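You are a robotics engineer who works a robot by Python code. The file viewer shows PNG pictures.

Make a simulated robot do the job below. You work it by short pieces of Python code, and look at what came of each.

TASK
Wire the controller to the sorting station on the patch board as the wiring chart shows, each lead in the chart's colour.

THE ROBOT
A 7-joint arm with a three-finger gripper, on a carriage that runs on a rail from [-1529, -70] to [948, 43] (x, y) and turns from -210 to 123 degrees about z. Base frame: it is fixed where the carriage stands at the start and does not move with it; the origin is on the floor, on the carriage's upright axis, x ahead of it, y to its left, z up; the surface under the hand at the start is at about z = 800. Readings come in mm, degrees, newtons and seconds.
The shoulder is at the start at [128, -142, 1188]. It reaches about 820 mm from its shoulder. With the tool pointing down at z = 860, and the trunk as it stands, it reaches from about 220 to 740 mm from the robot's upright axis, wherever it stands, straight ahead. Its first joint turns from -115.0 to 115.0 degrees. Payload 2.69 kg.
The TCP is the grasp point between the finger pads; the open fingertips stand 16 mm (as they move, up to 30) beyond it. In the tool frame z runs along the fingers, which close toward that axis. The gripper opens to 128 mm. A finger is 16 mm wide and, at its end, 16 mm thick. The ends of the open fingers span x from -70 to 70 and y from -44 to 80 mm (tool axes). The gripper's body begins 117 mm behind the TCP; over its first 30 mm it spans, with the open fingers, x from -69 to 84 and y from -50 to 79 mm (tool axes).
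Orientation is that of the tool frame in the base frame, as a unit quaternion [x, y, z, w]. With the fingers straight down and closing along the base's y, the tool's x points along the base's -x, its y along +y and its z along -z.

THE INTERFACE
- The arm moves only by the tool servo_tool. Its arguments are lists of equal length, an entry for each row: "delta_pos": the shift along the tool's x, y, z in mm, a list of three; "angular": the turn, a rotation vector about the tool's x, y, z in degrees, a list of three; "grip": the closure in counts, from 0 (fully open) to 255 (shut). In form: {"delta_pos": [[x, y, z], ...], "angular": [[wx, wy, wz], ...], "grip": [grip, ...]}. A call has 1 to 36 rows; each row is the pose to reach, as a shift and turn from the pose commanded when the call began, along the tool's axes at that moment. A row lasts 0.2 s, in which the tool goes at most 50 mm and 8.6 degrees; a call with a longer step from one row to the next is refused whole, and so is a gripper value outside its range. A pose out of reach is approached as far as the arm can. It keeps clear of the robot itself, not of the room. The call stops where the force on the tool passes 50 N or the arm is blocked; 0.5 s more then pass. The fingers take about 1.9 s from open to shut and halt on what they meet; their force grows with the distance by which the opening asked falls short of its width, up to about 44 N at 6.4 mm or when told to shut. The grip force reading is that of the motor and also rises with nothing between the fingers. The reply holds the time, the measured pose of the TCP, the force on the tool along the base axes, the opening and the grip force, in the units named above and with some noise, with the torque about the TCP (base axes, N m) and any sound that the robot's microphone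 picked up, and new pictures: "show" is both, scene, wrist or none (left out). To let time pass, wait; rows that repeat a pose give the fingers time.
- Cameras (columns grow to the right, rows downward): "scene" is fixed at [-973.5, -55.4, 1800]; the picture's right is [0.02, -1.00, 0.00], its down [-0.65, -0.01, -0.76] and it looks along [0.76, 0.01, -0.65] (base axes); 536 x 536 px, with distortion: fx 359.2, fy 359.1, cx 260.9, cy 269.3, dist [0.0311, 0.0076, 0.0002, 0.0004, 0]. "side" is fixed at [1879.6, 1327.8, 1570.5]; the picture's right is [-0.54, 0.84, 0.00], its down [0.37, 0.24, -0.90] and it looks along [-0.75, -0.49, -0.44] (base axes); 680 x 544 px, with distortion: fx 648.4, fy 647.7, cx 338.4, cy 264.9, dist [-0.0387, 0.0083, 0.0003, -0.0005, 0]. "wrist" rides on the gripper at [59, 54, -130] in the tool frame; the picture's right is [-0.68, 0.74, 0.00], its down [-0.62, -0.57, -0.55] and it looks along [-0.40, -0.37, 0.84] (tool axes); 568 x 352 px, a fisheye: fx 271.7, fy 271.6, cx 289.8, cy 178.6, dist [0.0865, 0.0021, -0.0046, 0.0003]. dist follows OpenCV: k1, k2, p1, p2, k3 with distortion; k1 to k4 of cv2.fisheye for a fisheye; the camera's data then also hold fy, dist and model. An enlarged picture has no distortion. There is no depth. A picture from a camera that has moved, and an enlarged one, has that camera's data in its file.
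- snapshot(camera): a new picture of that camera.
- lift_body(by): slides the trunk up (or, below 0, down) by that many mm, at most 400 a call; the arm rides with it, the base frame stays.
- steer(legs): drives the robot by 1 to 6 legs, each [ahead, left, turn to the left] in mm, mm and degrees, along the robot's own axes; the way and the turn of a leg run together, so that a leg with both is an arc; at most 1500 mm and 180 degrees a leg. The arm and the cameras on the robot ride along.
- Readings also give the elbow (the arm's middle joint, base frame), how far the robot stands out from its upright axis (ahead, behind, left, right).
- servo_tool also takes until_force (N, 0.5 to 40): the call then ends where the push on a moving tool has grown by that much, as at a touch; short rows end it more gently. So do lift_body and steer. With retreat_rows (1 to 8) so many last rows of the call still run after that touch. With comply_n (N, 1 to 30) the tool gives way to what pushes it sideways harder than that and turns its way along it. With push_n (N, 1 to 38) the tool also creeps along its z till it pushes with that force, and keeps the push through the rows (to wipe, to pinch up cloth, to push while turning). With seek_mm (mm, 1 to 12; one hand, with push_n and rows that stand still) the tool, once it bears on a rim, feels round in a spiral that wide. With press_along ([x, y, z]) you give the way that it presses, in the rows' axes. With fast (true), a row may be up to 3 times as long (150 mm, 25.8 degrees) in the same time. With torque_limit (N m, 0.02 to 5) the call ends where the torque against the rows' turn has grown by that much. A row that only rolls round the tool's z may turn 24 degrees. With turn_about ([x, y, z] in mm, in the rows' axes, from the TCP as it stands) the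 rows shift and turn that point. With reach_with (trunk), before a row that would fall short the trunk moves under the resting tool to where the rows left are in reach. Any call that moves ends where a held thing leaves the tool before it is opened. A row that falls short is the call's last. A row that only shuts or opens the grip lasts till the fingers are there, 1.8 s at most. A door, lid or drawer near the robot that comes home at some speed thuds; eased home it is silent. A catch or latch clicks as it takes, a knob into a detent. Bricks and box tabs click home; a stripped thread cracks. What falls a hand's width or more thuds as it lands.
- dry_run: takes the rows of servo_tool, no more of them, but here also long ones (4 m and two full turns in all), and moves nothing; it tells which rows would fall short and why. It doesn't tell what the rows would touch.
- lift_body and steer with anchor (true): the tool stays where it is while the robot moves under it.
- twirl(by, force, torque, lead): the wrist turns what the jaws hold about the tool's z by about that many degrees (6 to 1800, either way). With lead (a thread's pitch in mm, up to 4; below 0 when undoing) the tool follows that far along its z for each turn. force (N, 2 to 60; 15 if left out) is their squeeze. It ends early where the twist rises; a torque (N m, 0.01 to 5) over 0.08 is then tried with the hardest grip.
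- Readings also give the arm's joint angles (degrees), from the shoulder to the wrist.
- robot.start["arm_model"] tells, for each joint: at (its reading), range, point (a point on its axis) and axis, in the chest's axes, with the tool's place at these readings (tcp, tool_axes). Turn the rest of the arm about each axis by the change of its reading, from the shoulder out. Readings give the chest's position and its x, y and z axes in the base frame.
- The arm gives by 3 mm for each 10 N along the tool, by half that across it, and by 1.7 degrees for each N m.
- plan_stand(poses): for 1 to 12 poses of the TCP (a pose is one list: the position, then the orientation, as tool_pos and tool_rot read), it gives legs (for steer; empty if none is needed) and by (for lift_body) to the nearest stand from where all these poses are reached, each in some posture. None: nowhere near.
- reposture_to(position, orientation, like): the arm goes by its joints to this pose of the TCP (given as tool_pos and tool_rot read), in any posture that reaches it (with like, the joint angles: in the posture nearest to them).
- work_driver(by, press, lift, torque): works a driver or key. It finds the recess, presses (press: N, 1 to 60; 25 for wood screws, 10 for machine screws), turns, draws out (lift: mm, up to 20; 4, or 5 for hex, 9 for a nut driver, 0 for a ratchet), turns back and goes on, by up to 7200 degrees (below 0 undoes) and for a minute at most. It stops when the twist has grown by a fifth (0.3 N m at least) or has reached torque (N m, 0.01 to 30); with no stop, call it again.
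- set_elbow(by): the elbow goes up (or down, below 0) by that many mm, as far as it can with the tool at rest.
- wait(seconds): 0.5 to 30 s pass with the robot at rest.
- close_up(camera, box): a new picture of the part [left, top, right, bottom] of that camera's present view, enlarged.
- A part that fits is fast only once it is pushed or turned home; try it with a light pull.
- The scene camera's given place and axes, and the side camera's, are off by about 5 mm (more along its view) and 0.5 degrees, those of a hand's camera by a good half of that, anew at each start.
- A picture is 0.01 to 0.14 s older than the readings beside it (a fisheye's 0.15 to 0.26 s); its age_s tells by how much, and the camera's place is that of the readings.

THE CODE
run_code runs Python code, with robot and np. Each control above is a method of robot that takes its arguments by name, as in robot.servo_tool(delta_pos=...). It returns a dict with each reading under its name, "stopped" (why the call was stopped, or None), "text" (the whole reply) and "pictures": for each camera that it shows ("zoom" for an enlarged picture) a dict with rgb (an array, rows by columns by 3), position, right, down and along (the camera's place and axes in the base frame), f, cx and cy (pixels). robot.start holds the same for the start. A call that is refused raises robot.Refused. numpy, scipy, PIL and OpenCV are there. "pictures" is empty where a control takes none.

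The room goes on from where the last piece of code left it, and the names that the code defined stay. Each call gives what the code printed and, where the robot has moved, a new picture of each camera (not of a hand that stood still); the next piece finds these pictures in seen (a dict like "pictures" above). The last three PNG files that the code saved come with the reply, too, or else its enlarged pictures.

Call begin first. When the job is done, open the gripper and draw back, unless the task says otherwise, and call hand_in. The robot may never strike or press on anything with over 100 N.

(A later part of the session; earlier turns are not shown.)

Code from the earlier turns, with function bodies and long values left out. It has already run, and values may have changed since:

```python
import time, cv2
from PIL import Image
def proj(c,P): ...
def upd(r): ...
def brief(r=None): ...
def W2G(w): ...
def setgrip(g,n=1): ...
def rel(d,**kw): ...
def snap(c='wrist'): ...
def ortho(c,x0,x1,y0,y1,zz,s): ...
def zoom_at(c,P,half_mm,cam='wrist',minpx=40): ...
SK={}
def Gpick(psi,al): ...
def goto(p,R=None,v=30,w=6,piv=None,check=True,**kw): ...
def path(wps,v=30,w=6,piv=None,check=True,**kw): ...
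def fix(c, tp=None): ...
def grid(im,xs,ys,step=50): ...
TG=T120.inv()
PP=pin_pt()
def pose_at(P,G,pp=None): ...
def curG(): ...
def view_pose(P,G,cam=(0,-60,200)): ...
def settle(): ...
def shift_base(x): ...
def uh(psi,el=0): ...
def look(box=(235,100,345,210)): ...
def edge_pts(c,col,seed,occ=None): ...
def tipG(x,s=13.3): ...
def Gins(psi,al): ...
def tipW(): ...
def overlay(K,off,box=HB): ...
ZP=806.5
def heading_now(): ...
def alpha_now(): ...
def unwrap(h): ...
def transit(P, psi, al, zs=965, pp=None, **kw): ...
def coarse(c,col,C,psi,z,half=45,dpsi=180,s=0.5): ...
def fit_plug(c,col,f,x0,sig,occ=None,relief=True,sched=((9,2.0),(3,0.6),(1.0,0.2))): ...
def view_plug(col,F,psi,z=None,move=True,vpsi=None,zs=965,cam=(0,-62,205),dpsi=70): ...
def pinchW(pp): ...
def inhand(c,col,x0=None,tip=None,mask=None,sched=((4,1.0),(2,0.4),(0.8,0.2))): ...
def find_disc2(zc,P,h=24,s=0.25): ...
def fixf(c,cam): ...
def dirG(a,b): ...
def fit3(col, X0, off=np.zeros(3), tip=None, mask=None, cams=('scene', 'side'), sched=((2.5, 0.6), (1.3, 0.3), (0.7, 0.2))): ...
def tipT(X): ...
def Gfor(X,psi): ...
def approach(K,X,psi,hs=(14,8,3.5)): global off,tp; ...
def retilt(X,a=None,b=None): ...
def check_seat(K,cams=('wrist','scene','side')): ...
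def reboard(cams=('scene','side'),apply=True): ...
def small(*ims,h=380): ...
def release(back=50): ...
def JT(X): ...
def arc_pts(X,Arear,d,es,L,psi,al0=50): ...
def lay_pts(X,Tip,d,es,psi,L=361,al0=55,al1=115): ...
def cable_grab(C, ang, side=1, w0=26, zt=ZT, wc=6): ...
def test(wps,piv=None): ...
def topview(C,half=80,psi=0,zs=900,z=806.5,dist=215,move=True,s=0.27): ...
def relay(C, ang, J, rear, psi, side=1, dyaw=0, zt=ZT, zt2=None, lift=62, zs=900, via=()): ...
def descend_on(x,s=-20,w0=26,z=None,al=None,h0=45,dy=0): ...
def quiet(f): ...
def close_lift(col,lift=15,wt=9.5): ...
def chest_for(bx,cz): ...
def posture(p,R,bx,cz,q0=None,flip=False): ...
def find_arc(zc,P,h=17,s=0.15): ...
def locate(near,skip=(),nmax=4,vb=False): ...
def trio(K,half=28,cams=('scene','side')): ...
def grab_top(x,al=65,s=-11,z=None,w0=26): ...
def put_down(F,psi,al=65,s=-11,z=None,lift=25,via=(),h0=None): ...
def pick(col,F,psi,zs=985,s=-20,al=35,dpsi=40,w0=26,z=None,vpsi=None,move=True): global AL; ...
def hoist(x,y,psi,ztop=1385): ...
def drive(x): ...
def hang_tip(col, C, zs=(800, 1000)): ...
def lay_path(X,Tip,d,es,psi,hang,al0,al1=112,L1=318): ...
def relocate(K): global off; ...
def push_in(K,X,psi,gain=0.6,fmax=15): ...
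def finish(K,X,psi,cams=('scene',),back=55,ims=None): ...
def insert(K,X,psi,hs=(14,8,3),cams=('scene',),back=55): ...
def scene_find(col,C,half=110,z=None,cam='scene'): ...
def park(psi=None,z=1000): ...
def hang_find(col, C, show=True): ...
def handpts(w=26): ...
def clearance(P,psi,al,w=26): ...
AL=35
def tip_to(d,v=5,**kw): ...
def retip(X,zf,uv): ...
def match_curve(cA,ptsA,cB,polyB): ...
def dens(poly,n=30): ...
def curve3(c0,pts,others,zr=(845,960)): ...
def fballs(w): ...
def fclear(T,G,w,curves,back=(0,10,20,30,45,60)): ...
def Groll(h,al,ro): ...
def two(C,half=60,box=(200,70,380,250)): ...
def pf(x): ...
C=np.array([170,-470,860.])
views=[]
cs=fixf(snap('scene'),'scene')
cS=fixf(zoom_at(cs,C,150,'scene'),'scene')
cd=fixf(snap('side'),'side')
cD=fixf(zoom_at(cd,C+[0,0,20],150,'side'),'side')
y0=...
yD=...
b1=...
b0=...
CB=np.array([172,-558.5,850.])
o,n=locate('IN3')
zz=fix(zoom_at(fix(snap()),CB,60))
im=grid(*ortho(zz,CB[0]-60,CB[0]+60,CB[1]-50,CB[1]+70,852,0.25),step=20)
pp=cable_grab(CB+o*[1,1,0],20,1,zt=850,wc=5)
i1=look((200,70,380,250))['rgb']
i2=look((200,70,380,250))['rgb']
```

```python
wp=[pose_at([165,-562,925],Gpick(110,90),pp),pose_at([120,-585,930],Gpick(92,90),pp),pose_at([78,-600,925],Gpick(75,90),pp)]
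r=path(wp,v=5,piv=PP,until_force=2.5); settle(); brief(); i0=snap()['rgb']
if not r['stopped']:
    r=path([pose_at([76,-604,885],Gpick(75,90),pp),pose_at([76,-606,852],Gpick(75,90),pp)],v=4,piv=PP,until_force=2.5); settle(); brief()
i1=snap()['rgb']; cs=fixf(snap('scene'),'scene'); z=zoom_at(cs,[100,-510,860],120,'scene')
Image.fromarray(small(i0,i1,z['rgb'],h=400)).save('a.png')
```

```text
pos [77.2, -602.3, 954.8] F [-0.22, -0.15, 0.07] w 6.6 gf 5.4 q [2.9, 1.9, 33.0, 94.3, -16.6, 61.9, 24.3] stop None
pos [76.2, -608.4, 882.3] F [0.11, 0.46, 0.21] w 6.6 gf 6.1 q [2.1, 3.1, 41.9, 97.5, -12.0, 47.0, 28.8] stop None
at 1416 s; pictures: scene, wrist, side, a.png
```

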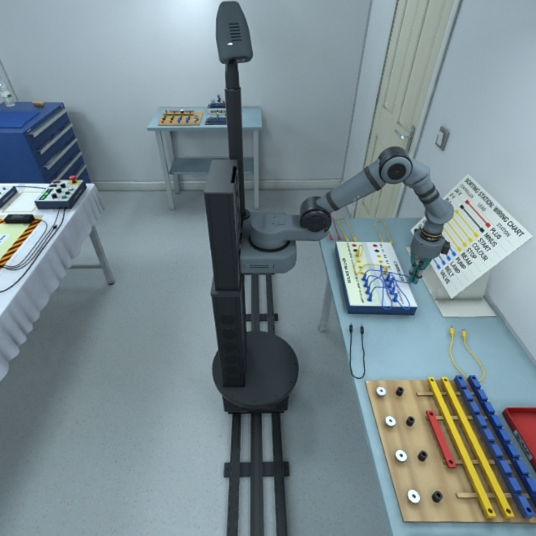

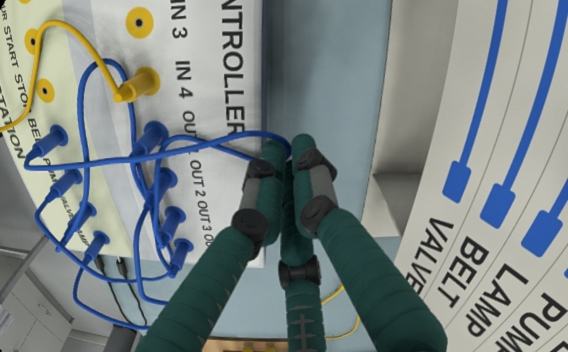

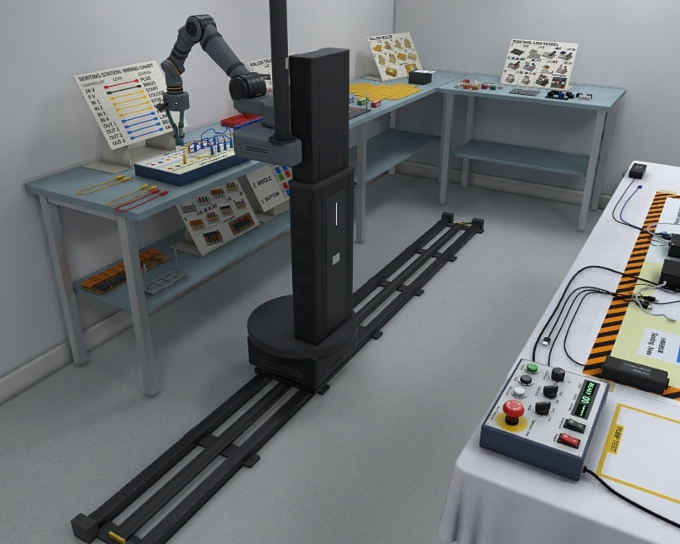

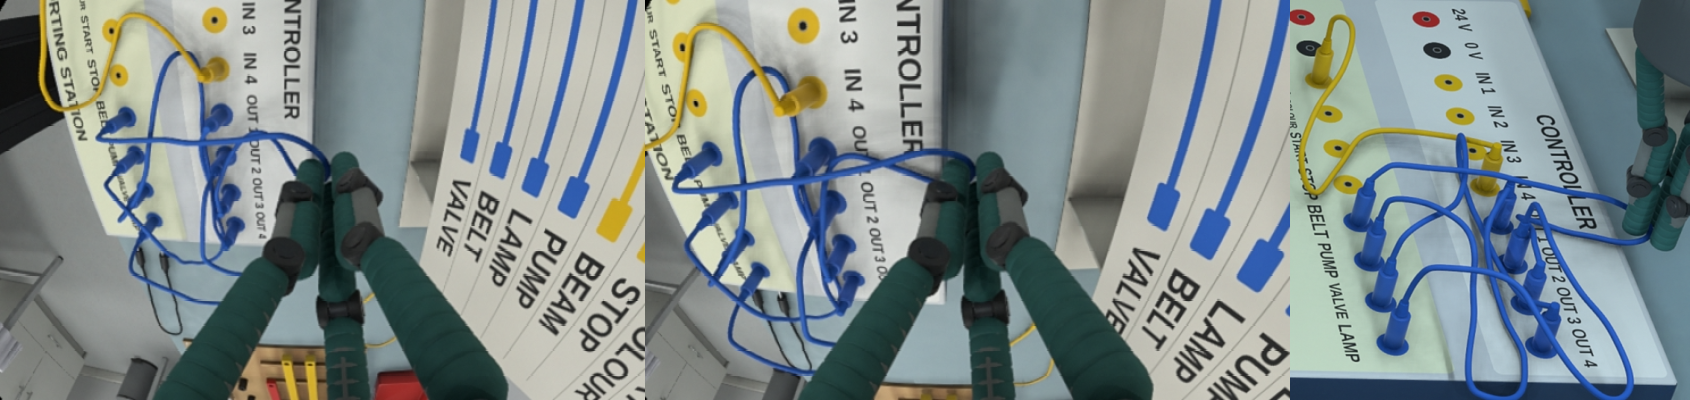

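```python
r=path([pose_at([48,-604,853],Gpick(70,90),pp)],v=4,piv=PP,until_force=2.5); upd(robot.wait(seconds=3))
setgrip(W2G(22),2); rel([0,0,30],v=5); rel([0,15,60],v=10); upd(robot.wait(seconds=2)); brief()
i1=snap()['rgb']; cs=fixf(snap('scene'),'scene'); z=zoom_at(cs,[100,-510,860],140,'scene')
Image.fromarray(small(i1,z['rgb'],h=536)).save('a.png')
```

```text
pos [46.6, -592.8, 971.6] F [-0.1, -0.13, 0.09] w 22.6 gf 0.1 q [4.7, 3.8, 29.8, 95.4, -17.5, 64.1, 25.1] stop None
at 1428 s; pictures: scene, wrist, side, a.png
```

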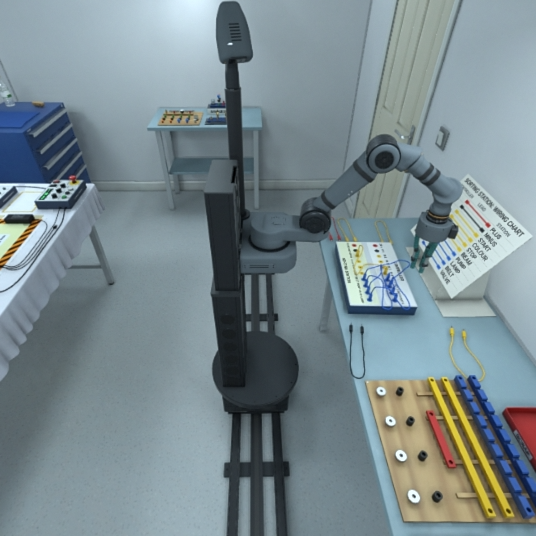

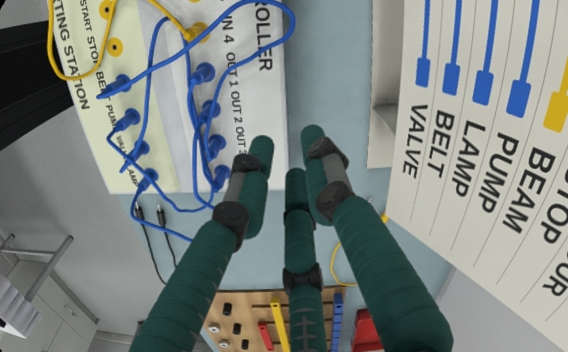

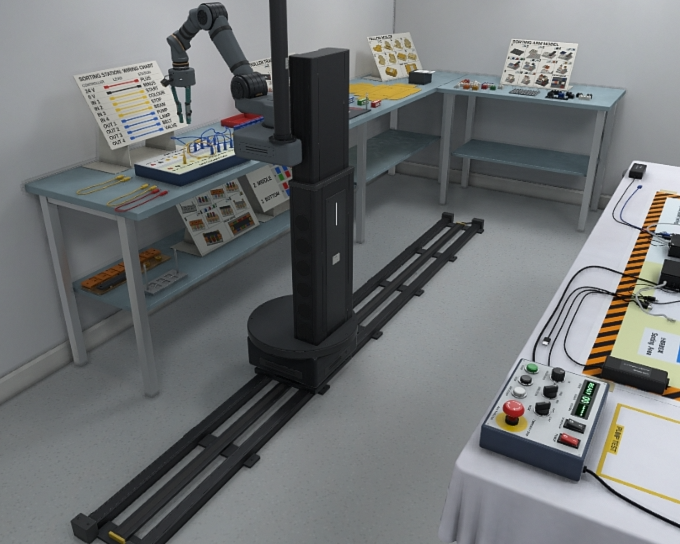

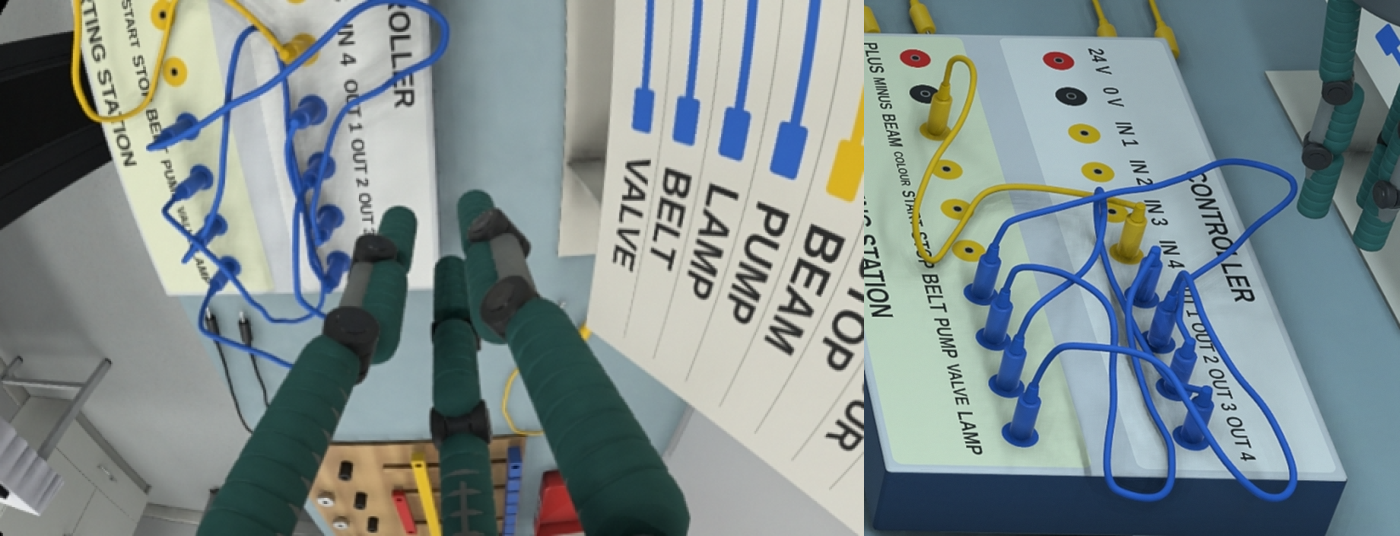

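```python
p,R=view_pose([130,-420,870],Gpick(20,82),(0,-75,225)); transit(p+R.apply(PP),20,82,zs=1000); settle()
cA=fix(zoom_at(fix(snap()),[140,-420,870],110))
Yc=np.array([(235,-424,890),(233,-426,902),(228,-427.6,908.5),(214,-429,914.5),(195,-427,917.5),(172,-420,917),(151,-409,912),(129,-394,903),(116,-386,891),(108,-384,876),(106,-394,862),(121,-409,853),(147,-422,853.5),(165.5,-435,857.5),(172,-448,863.5),(167.5,-466,869),(153,-486,873),(138,-502,880),(124,-514,886)],float)
ims=[]
for c in (cA,fixf(zoom_at(fixf(snap('scene'),'scene'),[140,-430,870],110,'scene'),'scene'),fixf(zoom_at(fixf(snap('side'),'side'),[140,-430,880],130,'side'),'side')):
    im=c['rgb'].copy()
    for q in proj(c,Yc).astype(int): cv2.circle(im,tuple(q),3,(255,0,255),-1)
    ims.append(im)
Image.fromarray(small(*ims,h=500)).save('a.png')
```

```text
at 1432 s; pictures: scene, wrist, side, a.png
```

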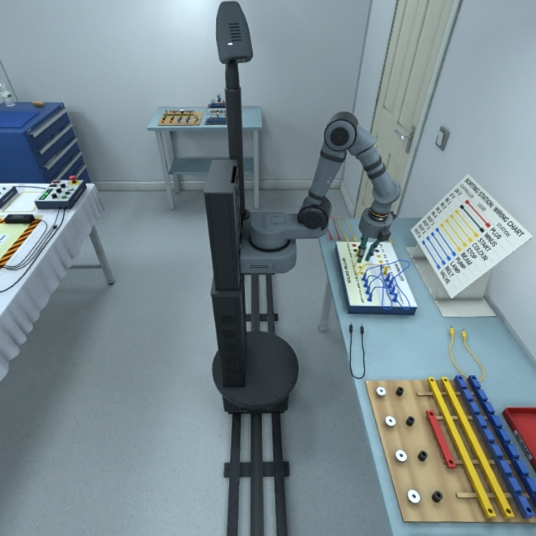

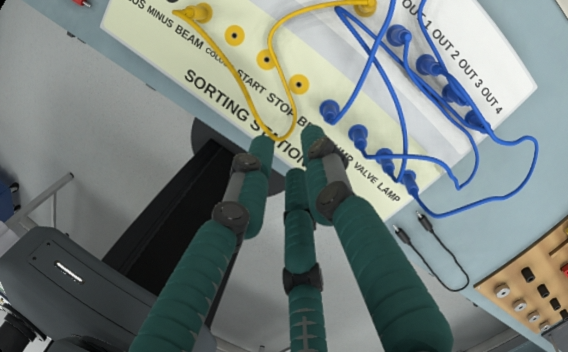

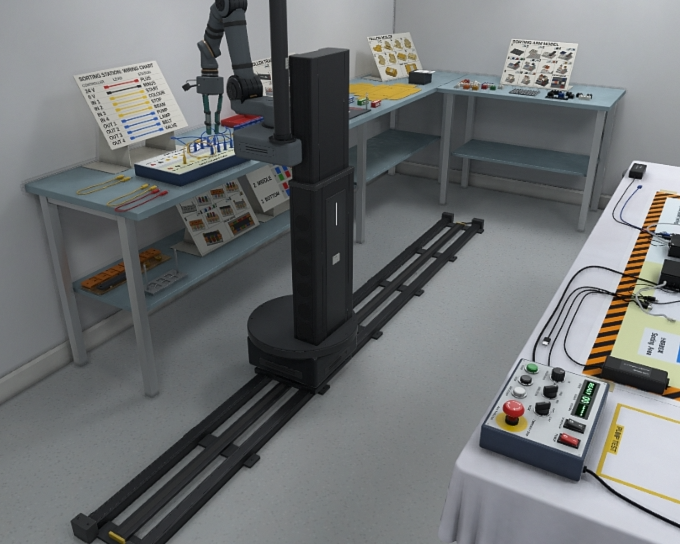

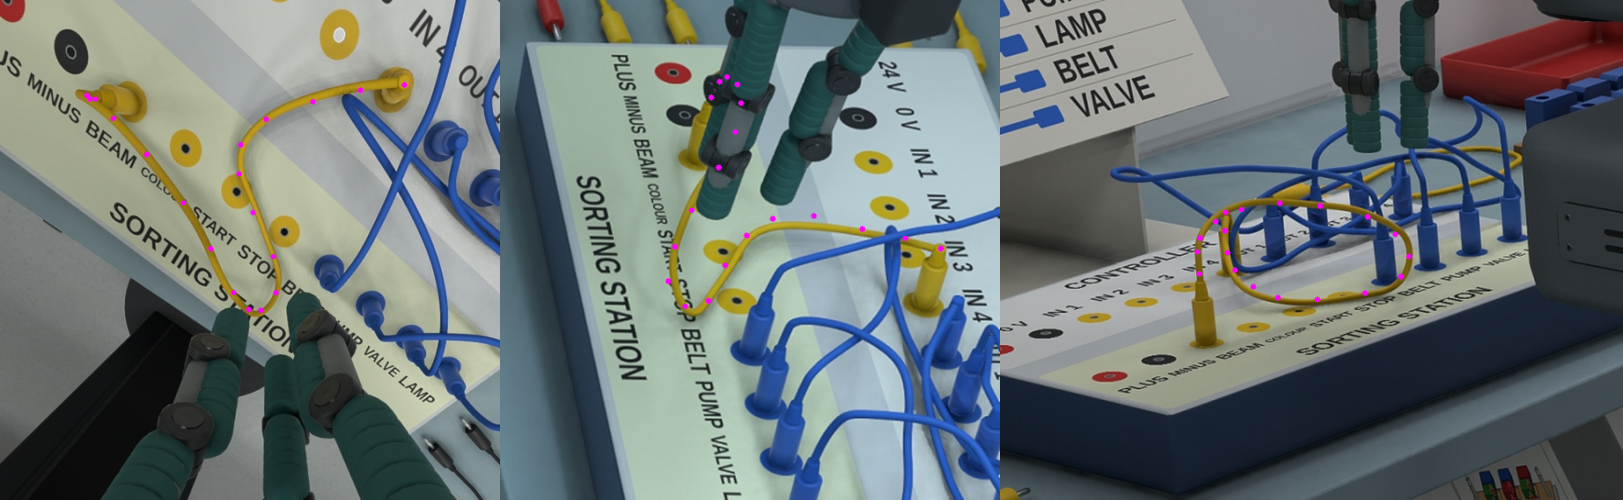

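```python
Yc2=Yc+[-1,1.5,0]; DY=dens(Yc2,5); DBelt=dens([(87,-424,886),(88,-426,905),(92,-440,915),(103,-470,915)],5); res_=[]
for gp_ in [Yc2[8],(Yc2[8]+Yc2[9])/2,Yc2[9]]:
  for h in (-60,-45,-30,-15):
    for al in (35,45,55):
      for ro in range(-60,61,10):
            w=28; G_=Groll(h,al,ro); T=np.array(gp_)-G_.apply([0,0,14]); c=fclear(T,G_,w,[DY,DBelt])
            res_.append((round(min(c),1),gp_.round(),h,al,ro,w,np.round(c,1)))
res_.sort(key=lambda r:-r[0])
for r in res_[:14]: print(r)
```

```text
(4.5, array([ 111., -384.,  884.]), -15, 55, -40, 28, array([5.1, 4.5, 4.6, 6.6]))
(4.1, array([ 111., -384.,  884.]), -60, 55, 50, 28, array([ 4.4, 15. ,  4.1, 10.4]))
(4.1, array([ 111., -384.,  884.]), -30, 55, -50, 28, array([4.9, 8.4, 4.1, 8.9]))
(3.9, array([ 111., -384.,  884.]), -45, 55, -60, 28, array([ 4.6, 13. ,  3.9, 11.9]))
(3.9, array([ 111., -384.,  884.]), -45, 55, 60, 28, array([ 4.6, 13. ,  3.9, 11.9]))
(3.7, array([ 111., -384.,  884.]), -15, 55, -50, 28, array([3.7, 6.7, 4.1, 9.9]))
(3.3, array([ 111., -384.,  884.]), -60, 55, -60, 28, array([ 3.3, 13.9,  3.9,  9. ]))
(3.3, array([ 111., -384.,  884.]), -60, 55, 40, 28, array([ 3.3, 17.1,  4.6, 12.7]))
(3.3, array([ 111., -384.,  884.]), -60, 55, 60, 28, array([ 3.3, 13.9,  3.9,  9. ]))
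(3.3, array([ 111., -384.,  884.]), -15, 55, -30, 28, array([3.3, 3.9, 5.6, 4.2]))
(3.2, array([ 111., -384.,  884.]), -45, 55, -50, 28, array([ 3.2, 13.3,  4.1, 10.6]))
(3.2, array([ 111., -384.,  884.]), -30, 55, -60, 28, array([ 3.2, 10.1,  3.9, 11.7]))
(3.2, array([ 111., -384.,  884.]), -30, 55, -40, 28, array([3.2, 8.5, 4.6, 7.1]))
(3.2, array([ 111., -384.,  884.]), -30, 55, 60, 28, array([ 3.2, 10.1,  3.9, 11.7]))
at 1432 s; pictures: none, as the robot has not moved
```

```python
gp=np.array([111,-384,884.]); ppc=TG.apply([0,0,14])
for bx in (-300,105,250,350,450):
    for P_,h in ((gp,-15),([100,-535,935],50)):
        p,R=pose_at(P_,Groll(h,55,-40),ppc); b=posture(p,R,bx,1125); print(bx,h,round(b[0],1),b[1].round().tolist(),round(b[2],1))
```

```text
-300 -15 3.8 [-70.0, 46.0, 31.0, 143.0, 113.0, 37.0, -11.0] 0.0
-300 50 33.1 [-21.0, -5.0, 63.0, 48.0, 0.0, 103.0, 18.0] 0.0
105 -15 -10.2 [-7.0, 62.0, 30.0, 147.0, 37.0, 43.0, -17.0] 1.0
105 50 56.0 [12.0, -1.0, 52.0, 71.0, -18.0, 107.0, -20.0] 0.0
250 -15 17.3 [21.0, 41.0, 35.0, 130.0, 19.0, 55.0, -10.0] 0.0
250 50 24.6 [25.0, -1.0, 67.0, 40.0, -41.0, 137.0, -44.0] 0.0
350 -15 37.3 [33.0, 32.0, 42.0, 110.0, 8.0, 69.0, -7.0] 0.0
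350 50 -391.3 [42.0, -14.0, 77.0, 14.0, -73.0, 164.0, -76.0] 39.1
450 -15 63.9 [44.0, 22.0, 53.0, 83.0, -3.0, 87.0, -8.0] 0.0
450 50 -783.3 [28.0, 13.0, 76.0, 16.0, -72.0, 162.0, -82.0] 78.5
at 1432 s; pictures: none, as the robot has not moved
```

```python
rel([0,0,25],v=10); shift_base(240); setgrip(W2G(28),1)
G=Groll(-15,55,-40); zt=G.apply([0,0,1])
wp=[pose_at([80,-385,985],Groll(5,68,-20),ppc),pose_at(gp-zt*80,G,ppc),pose_at(gp-zt*35,G,ppc)]
print(test(wp,PP)); path(wp,v=12,piv=PP); settle(); o,n=locate('STOP'); print(o,n)
cw=fix(snap()); z=fix(zoom_at(cw,gp,60)); im=z['rgb'].copy()
for q in proj(z,Yc2+o).astype(int): cv2.circle(im,tuple(q),3,(255,0,255),-1)
goto(*pose_at(gp+o+zt*0,G,ppc),v=3,until_force=3); settle(); brief(); i1=two(gp)
Image.fromarray(small(im,i1,h=450)).save('a.png')
```

```text
base [243.8, 10.7, -88.8] None
('every row is in reach', [33.0, 25.0, 28.0, 133.0, 19.0, 58.0, -7.0])
[ 1.42 -0.6   0.49] 4
pos [103.8, -381.6, 894.3] F [0.04, -0.09, 0.25] w 28.5 gf 0.0 q [28.4, 28.4, 33.8, 135.5, 27.3, 49.8, -11.5] stop None
at 1443 s; pictures: scene, wrist, side, a.png
```

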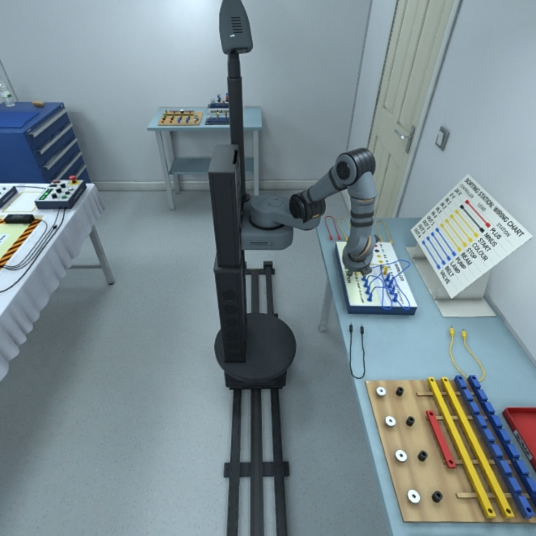

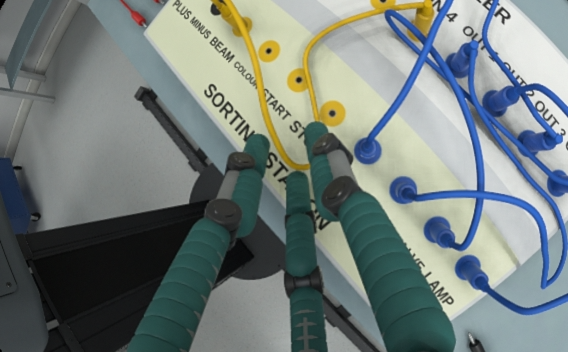

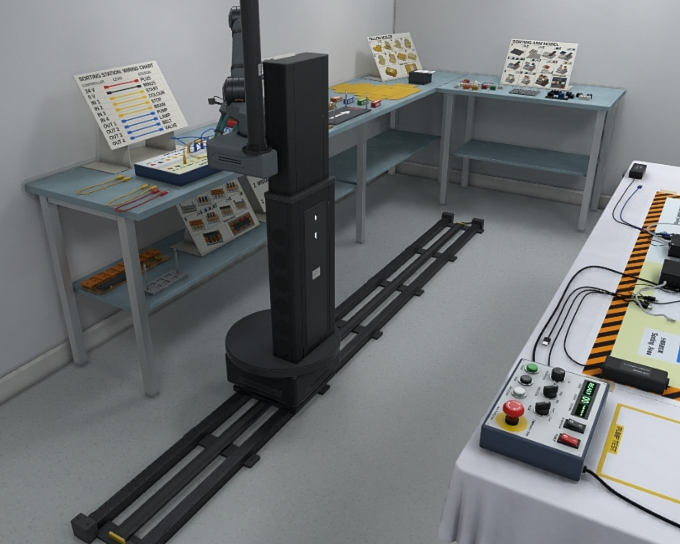

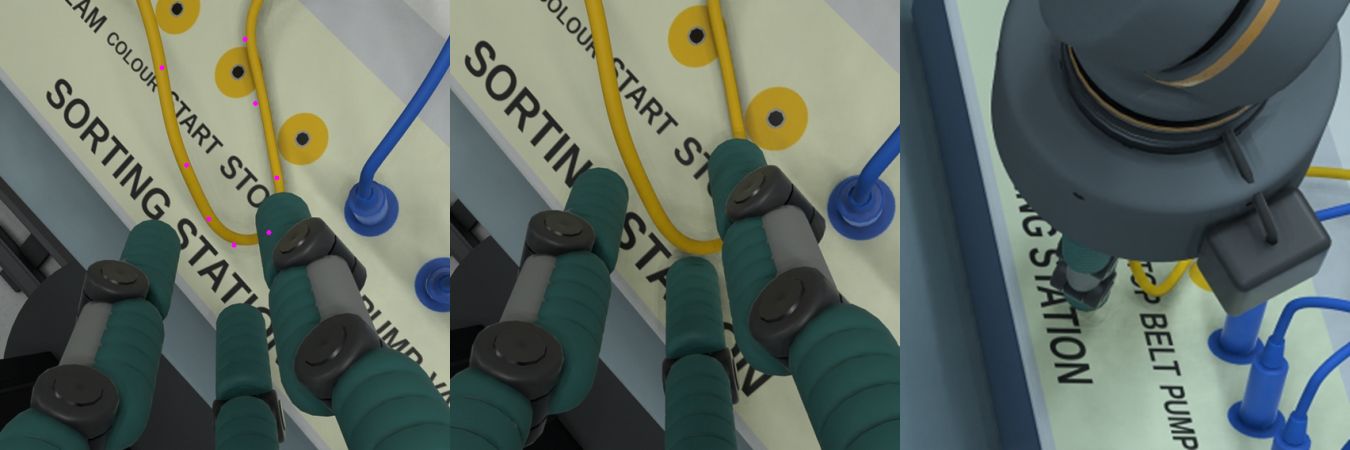

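```python
rel(zt*3,v=2,until_force=3)
setgrip(W2G(12),2); setgrip(W2G(5),2); settle(); brief(); i0=look((180,40,400,260))['rgb']
r=rel([6,0,45],v=5,until_force=2.5); settle(); brief(); i1=look((180,40,400,260))['rgb']
Image.fromarray(small(i0,i1,h=500)).save('a.png')
```

```text
pos [106.4, -382.8, 891.8] F [-0.01, 0.32, -0.27] w 5.9 gf 3.2 q [27.9, 28.6, 34.2, 135.6, 28.0, 49.3, -11.8] stop None
pos [111.8, -381.3, 938.5] F [-0.12, 0.11, -0.19] w 5.9 gf 2.9 q [29.3, 26.1, 23.8, 136.5, 20.6, 58.0, -5.7] stop None
at 1450 s; pictures: scene, wrist, side, a.png
```

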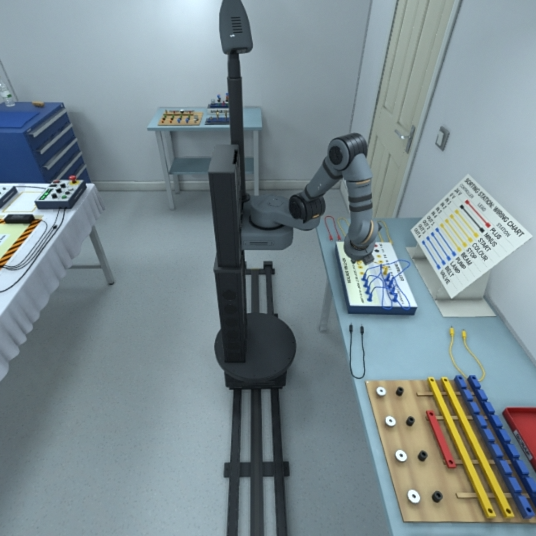

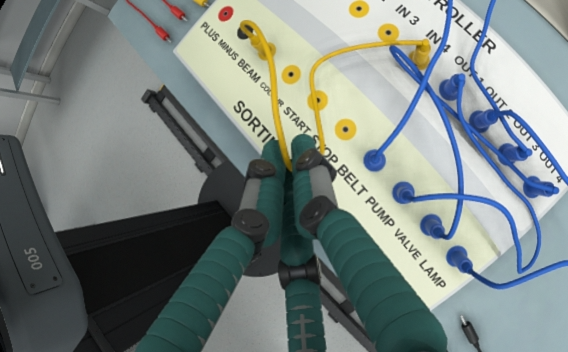

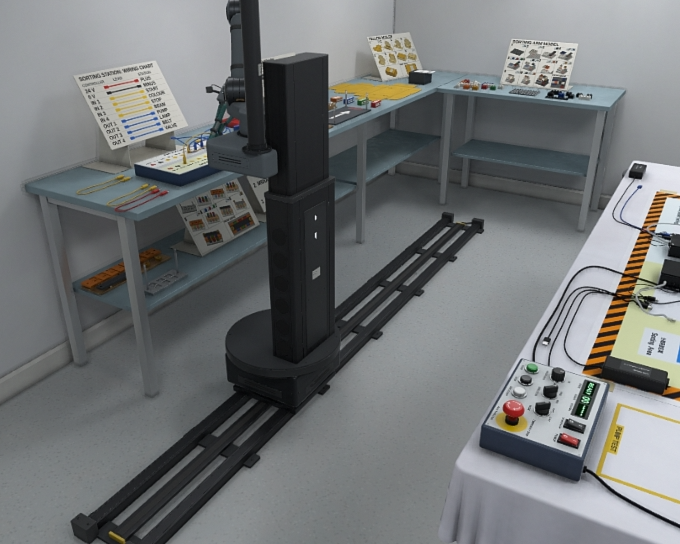

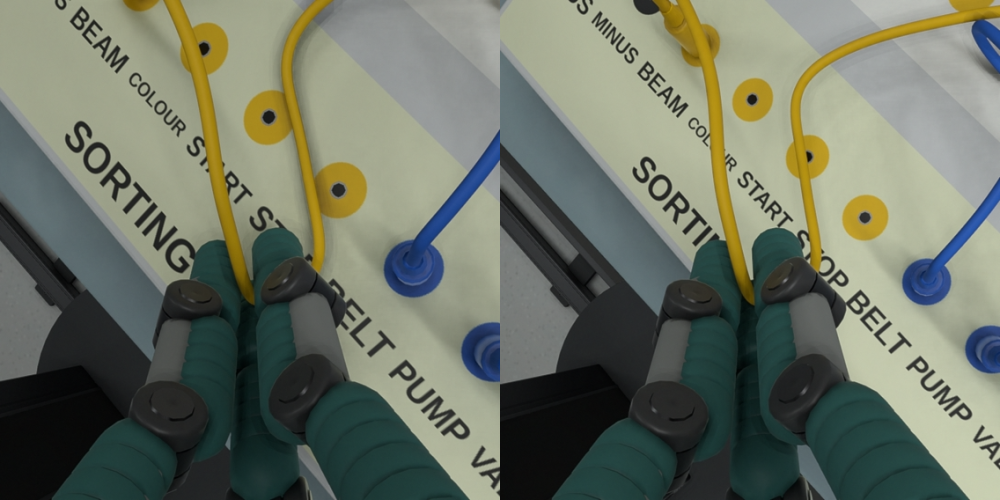

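```python
wp=[pose_at([112,-425,950],Groll(5,55,-40),ppc),pose_at([116,-475,955],Groll(28,57,-40),ppc),pose_at([136,-518,952],Groll(48,60,-40),ppc)]
print(test(wp,PP))
r=path(wp,v=5,w=3,piv=PP,until_force=2.5); upd(robot.wait(seconds=2)); brief()
def tri3(C,half=120,box=None):
    a=snap()['rgb'] if box is None else look(box)['rgb']; o=[a]
    for cam in ('scene','side'):
        z=zoom_at(fixf(snap(cam),cam),C,half,cam); o.append(z['rgb'])
    return small(*o,h=440)
Image.fromarray(tri3([160,-470,880],box=(130,0,450,260))).save('a.png')
```

```text
('every row is in reach', [25.0, -5.0, 48.0, 71.0, -22.0, 107.0, -23.0])
pos [131.9, -524.1, 962.9] F [0.39, 0.59, -0.2] w 5.9 gf 3.4 q [23.7, -4.6, 48.3, 71.3, -22.7, 107.2, -23.6] stop None
at 1460 s; pictures: scene, wrist, side, a.png
```

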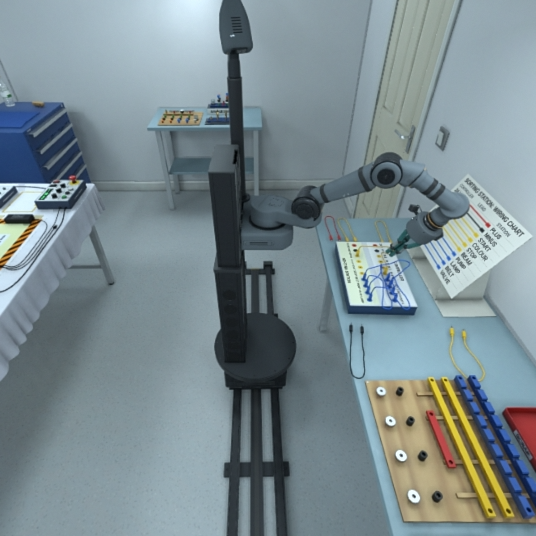

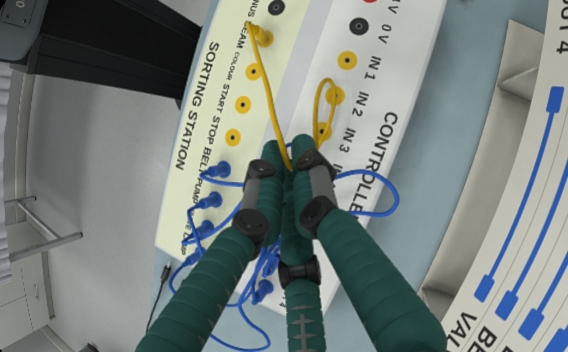

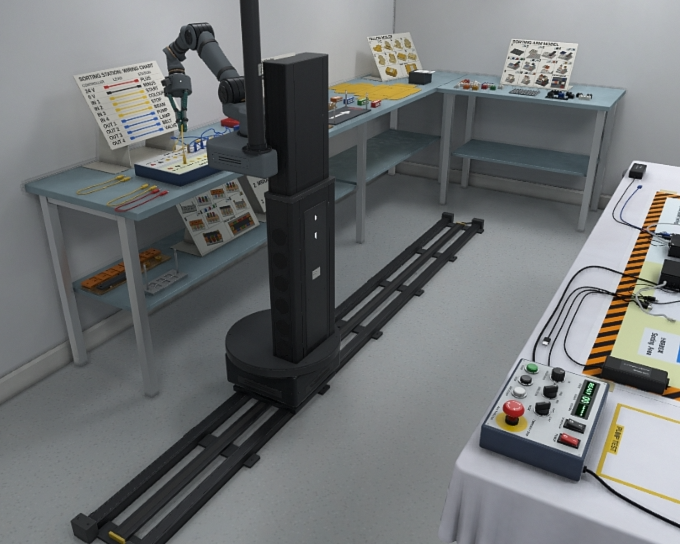

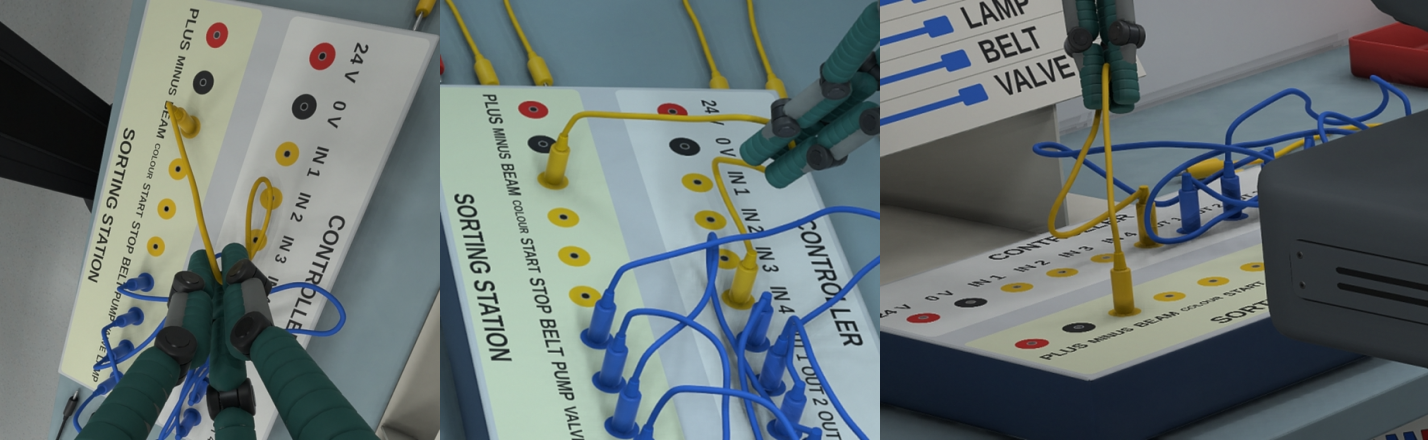

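```python
upd(robot.wait(seconds=5)); setgrip(W2G(24),2); zt=curG().apply([0,0,1]); rel(-zt*30,v=5); rel(-zt*25+[0,0,15],v=8); upd(robot.wait(seconds=3)); brief()
Image.fromarray(tri3([160,-470,880],box=(130,0,450,260))).save('a.png')
```

```text
pos [114.7, -543.2, 1026.5] F [-0.17, 0.02, -0.14] w 24.7 gf 0.1 q [25.3, -5.5, 51.7, 48.7, -40.0, 136.8, -38.0] stop None
at 1473 s; pictures: scene, wrist, side, a.png
```

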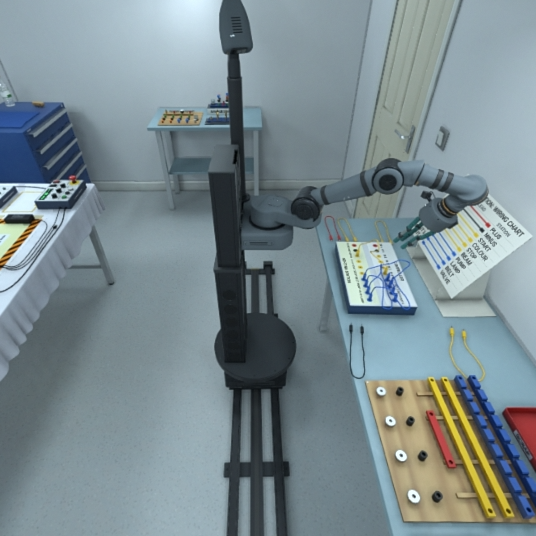

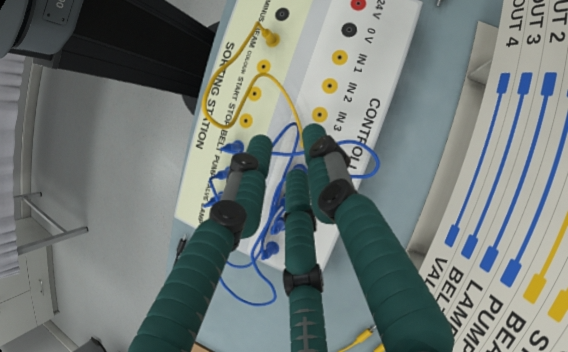

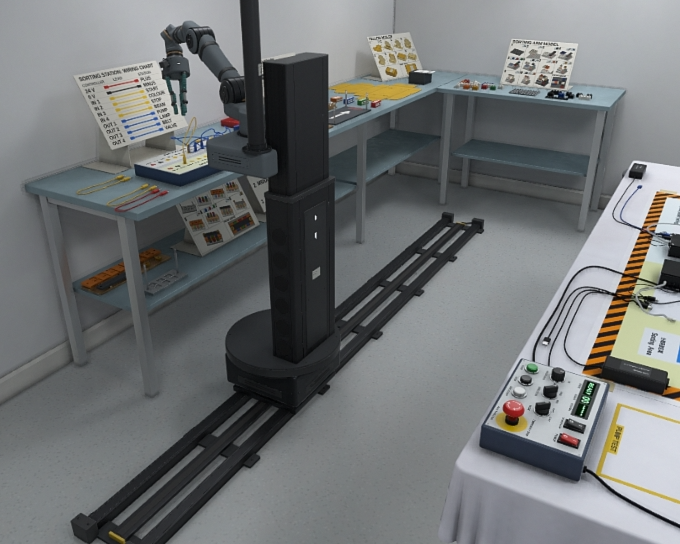

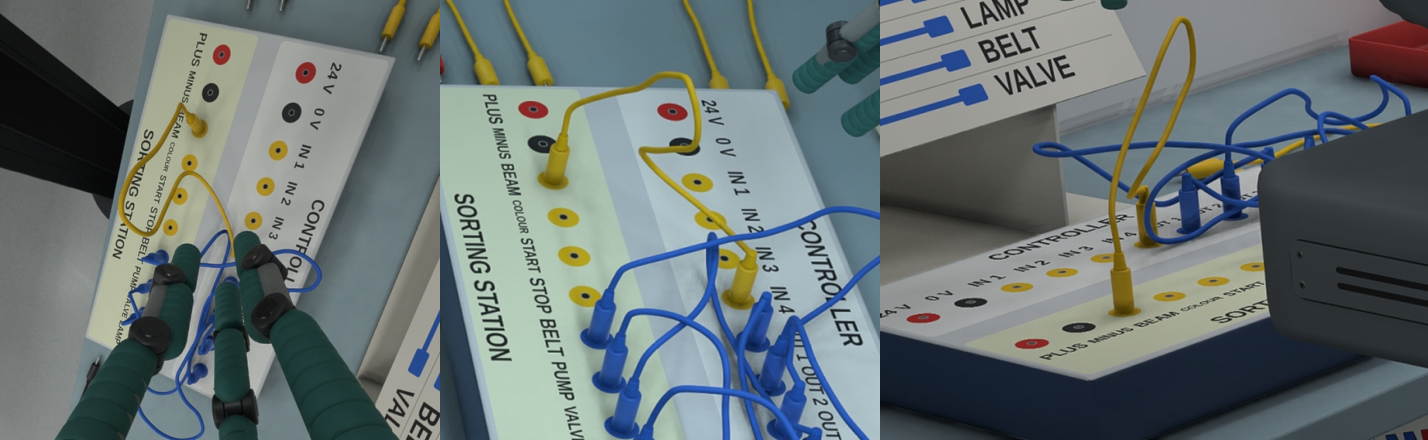

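```python
C=[160,-470,930]
cS=fixf(zoom_at(fixf(snap('scene'),'scene'),[160,-470,880],120,'scene'),'scene'); cD=fixf(zoom_at(fixf(snap('side'),'side'),[160,-470,880],120,'side'),'side'); cW=look((130,0,450,260))
s=cS['rgb'].shape[0]/440; sd=cD['rgb'].shape[0]/440; sw=cW['rgb'].shape[0]/440
pS=np.array([(124,140),(130,110),(160,97),(200,85),(230,73),(252,85),(259,130),(250,148),(203,151),(230,185),(280,222),(310,252)])*s
pD=np.array([(238,255),(234,190),(255,110),(280,50),(300,17),(313,35),(308,90),(285,150),(250,190),(264,195)])*sd
pW=np.array([(183,106),(165,135),(135,165),(122,205),(128,228),(150,234),(168,215),(178,180),(192,173),(215,195),(235,245)])*sw
Yc=curve3(cS,pS,[(cD,pD),(cW,pW)],zr=(860,1030))
Bc=curve3(cS,np.array([(185,270),(240,250),(310,235),(360,220),(400,210),(438,214)])*s,[(cD,np.array([(400,200),(380,175),(330,165),(260,160),(200,150),(170,145),(155,149),(175,156),(240,175)])*sd),(cW,np.array([(150,258),(200,264),(240,258),(290,250),(312,258),(320,275),(308,289),(280,286)])*sw)],zr=(860,1000))
Image.fromarray(cS['rgb']).save('a.png')
```

```text
[151.05 170.55] [ 233.1 -424.8  883.5] 15.1
[158.36 134.  ] [ 234.7 -425.   905.5] 3.0
[194.91 118.16] [ 217.9 -436.   928. ] 1.2
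[243.64 103.55] [ 184.6 -446.9  961.5] 5.3
[280.18  88.93] [ 153.8 -451.6  992.5] 1.4
[306.98 103.55] [ 133.6 -458.2  999. ] 0.8
[315.51 158.36] [ 122.7 -464.5  976. ] 2.2
[304.55 180.29] [ 126.9 -463.7  960. ] 2.3
[247.29 183.95] [ 168.4 -452.3  925.5] 2.5
[280.18 225.36] [ 170.7 -474.   898.5] 4.5
[341.09 270.44] [ 146.3 -499.8  890.5] 0.3
[377.64 306.98] [ 128.7 -515.   882.5] 8.0
[225.36 328.91] [  97.1 -433.8  894. ] 6.9
[292.36 304.55] [ 105. -465.  903.] 7.4
[377.64 286.27] [ 118.9 -508.   903.5] 4.8
[438.55 268.  ] [ 131.5 -539.5  905. ] 1.5
[487.27 255.82] [ 145.  -566.8  902. ] 1.1
[533.56 260.69] [ 141.2 -587.7  902.5] 0.6
at 1473 s; pictures: a.png
```

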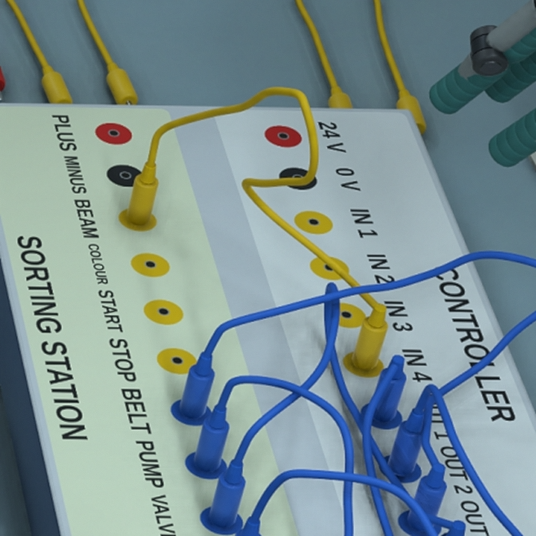

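```python
wp=[pose_at([170,-545,1045],Groll(60,75,-20)),pose_at([300,-530,1045],Groll(100,85,0))]
path(wp,v=20,piv=PP); drive(480); setgrip(W2G(26),1)
im=topview([440,-590],half=130,psi=170,zs=1000,dist=280); Image.fromarray(im).save('b.png')
x,e,imv=view_plug('yellow',(378,-573),180,zs=940); Image.fromarray(imv).save('a.png')
P=np.array([x[0],x[1],ZP])-20*uh(x[2]); print(clearance(P,x[2],35)); brief()
```

```text
base [475.0, 21.6, -89.2] None
plug [ 376.87 -573.66  177.27] score 607 err 0.1 207
{'board': None, 'plug': (196.8, 'BEAM'), 'chart': 999}
pos [409.3, -596.4, 880.5] F [0.1, -0.27, 0.13] w 26.0 gf 0.0 q [20.0, -23.7, 45.1, 92.6, -27.4, 51.3, -58.5] stop None
at 1486 s; pictures: scene, wrist, side, b.png, a.png
```

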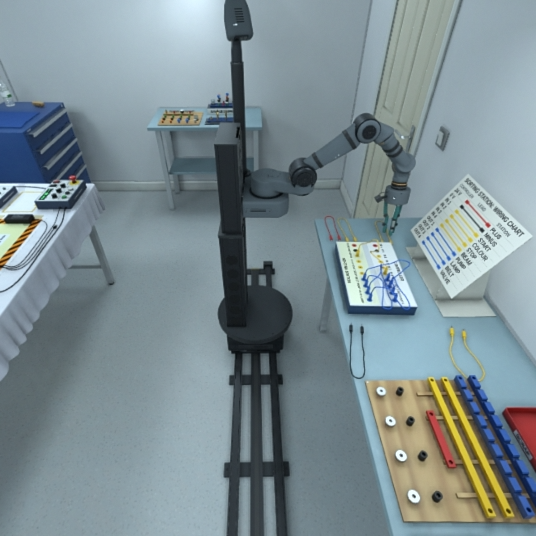

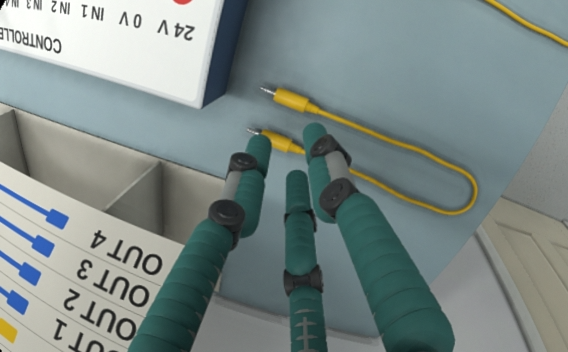

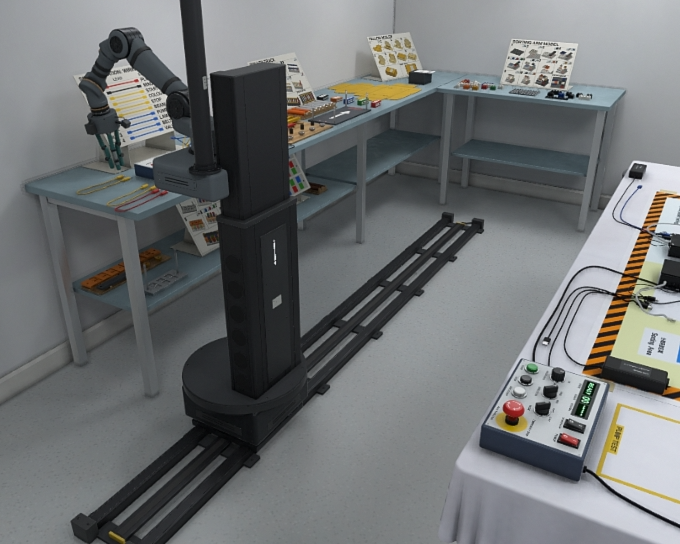

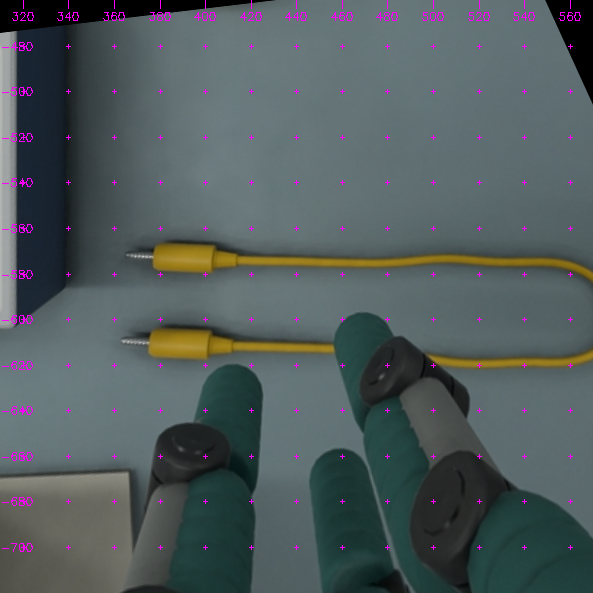

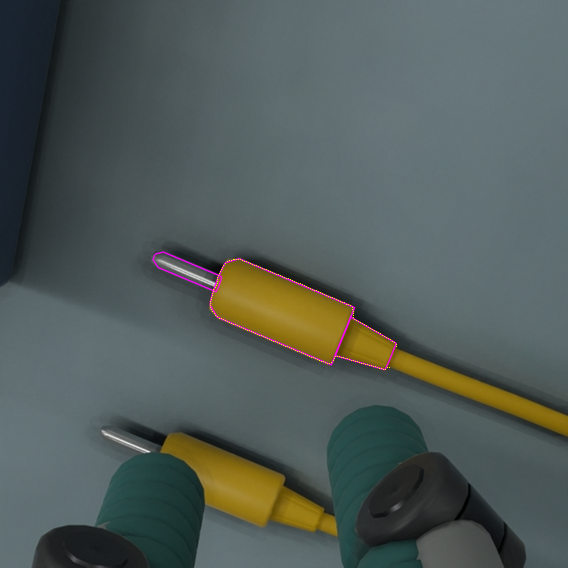

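```python
def take(col,x,s=-20,al=35,w0=26,z=None):
    global AL
    descend_on(x,s=s,al=al,w0=w0,z=z); im0=look()['rgb']; AL=al
    X,im=close_lift(col); AL=35; Image.fromarray(small(im0,im,h=450)).save('a.png'); brief(); return X
X=take('yellow',x)
```

```text
touch along,side,z [-0.06  0.25 -0.41]
preload 2.9 w 16.2 15.2 gf 26.5 F [-0.13, 0.17, -0.37]
inhand [ 2.24 44.21 35.17] 0.08 pinch s 19.0 offset -1.17 w 15.2
pos [413.7, -574.9, 842.9] F [-0.15, -0.07, -0.5] w 15.2 gf 26.1 q [1.4, -23.7, 70.0, 80.8, -75.1, 84.1, -22.1] stop None
at 1505 s; pictures: scene, wrist, side, a.png
```

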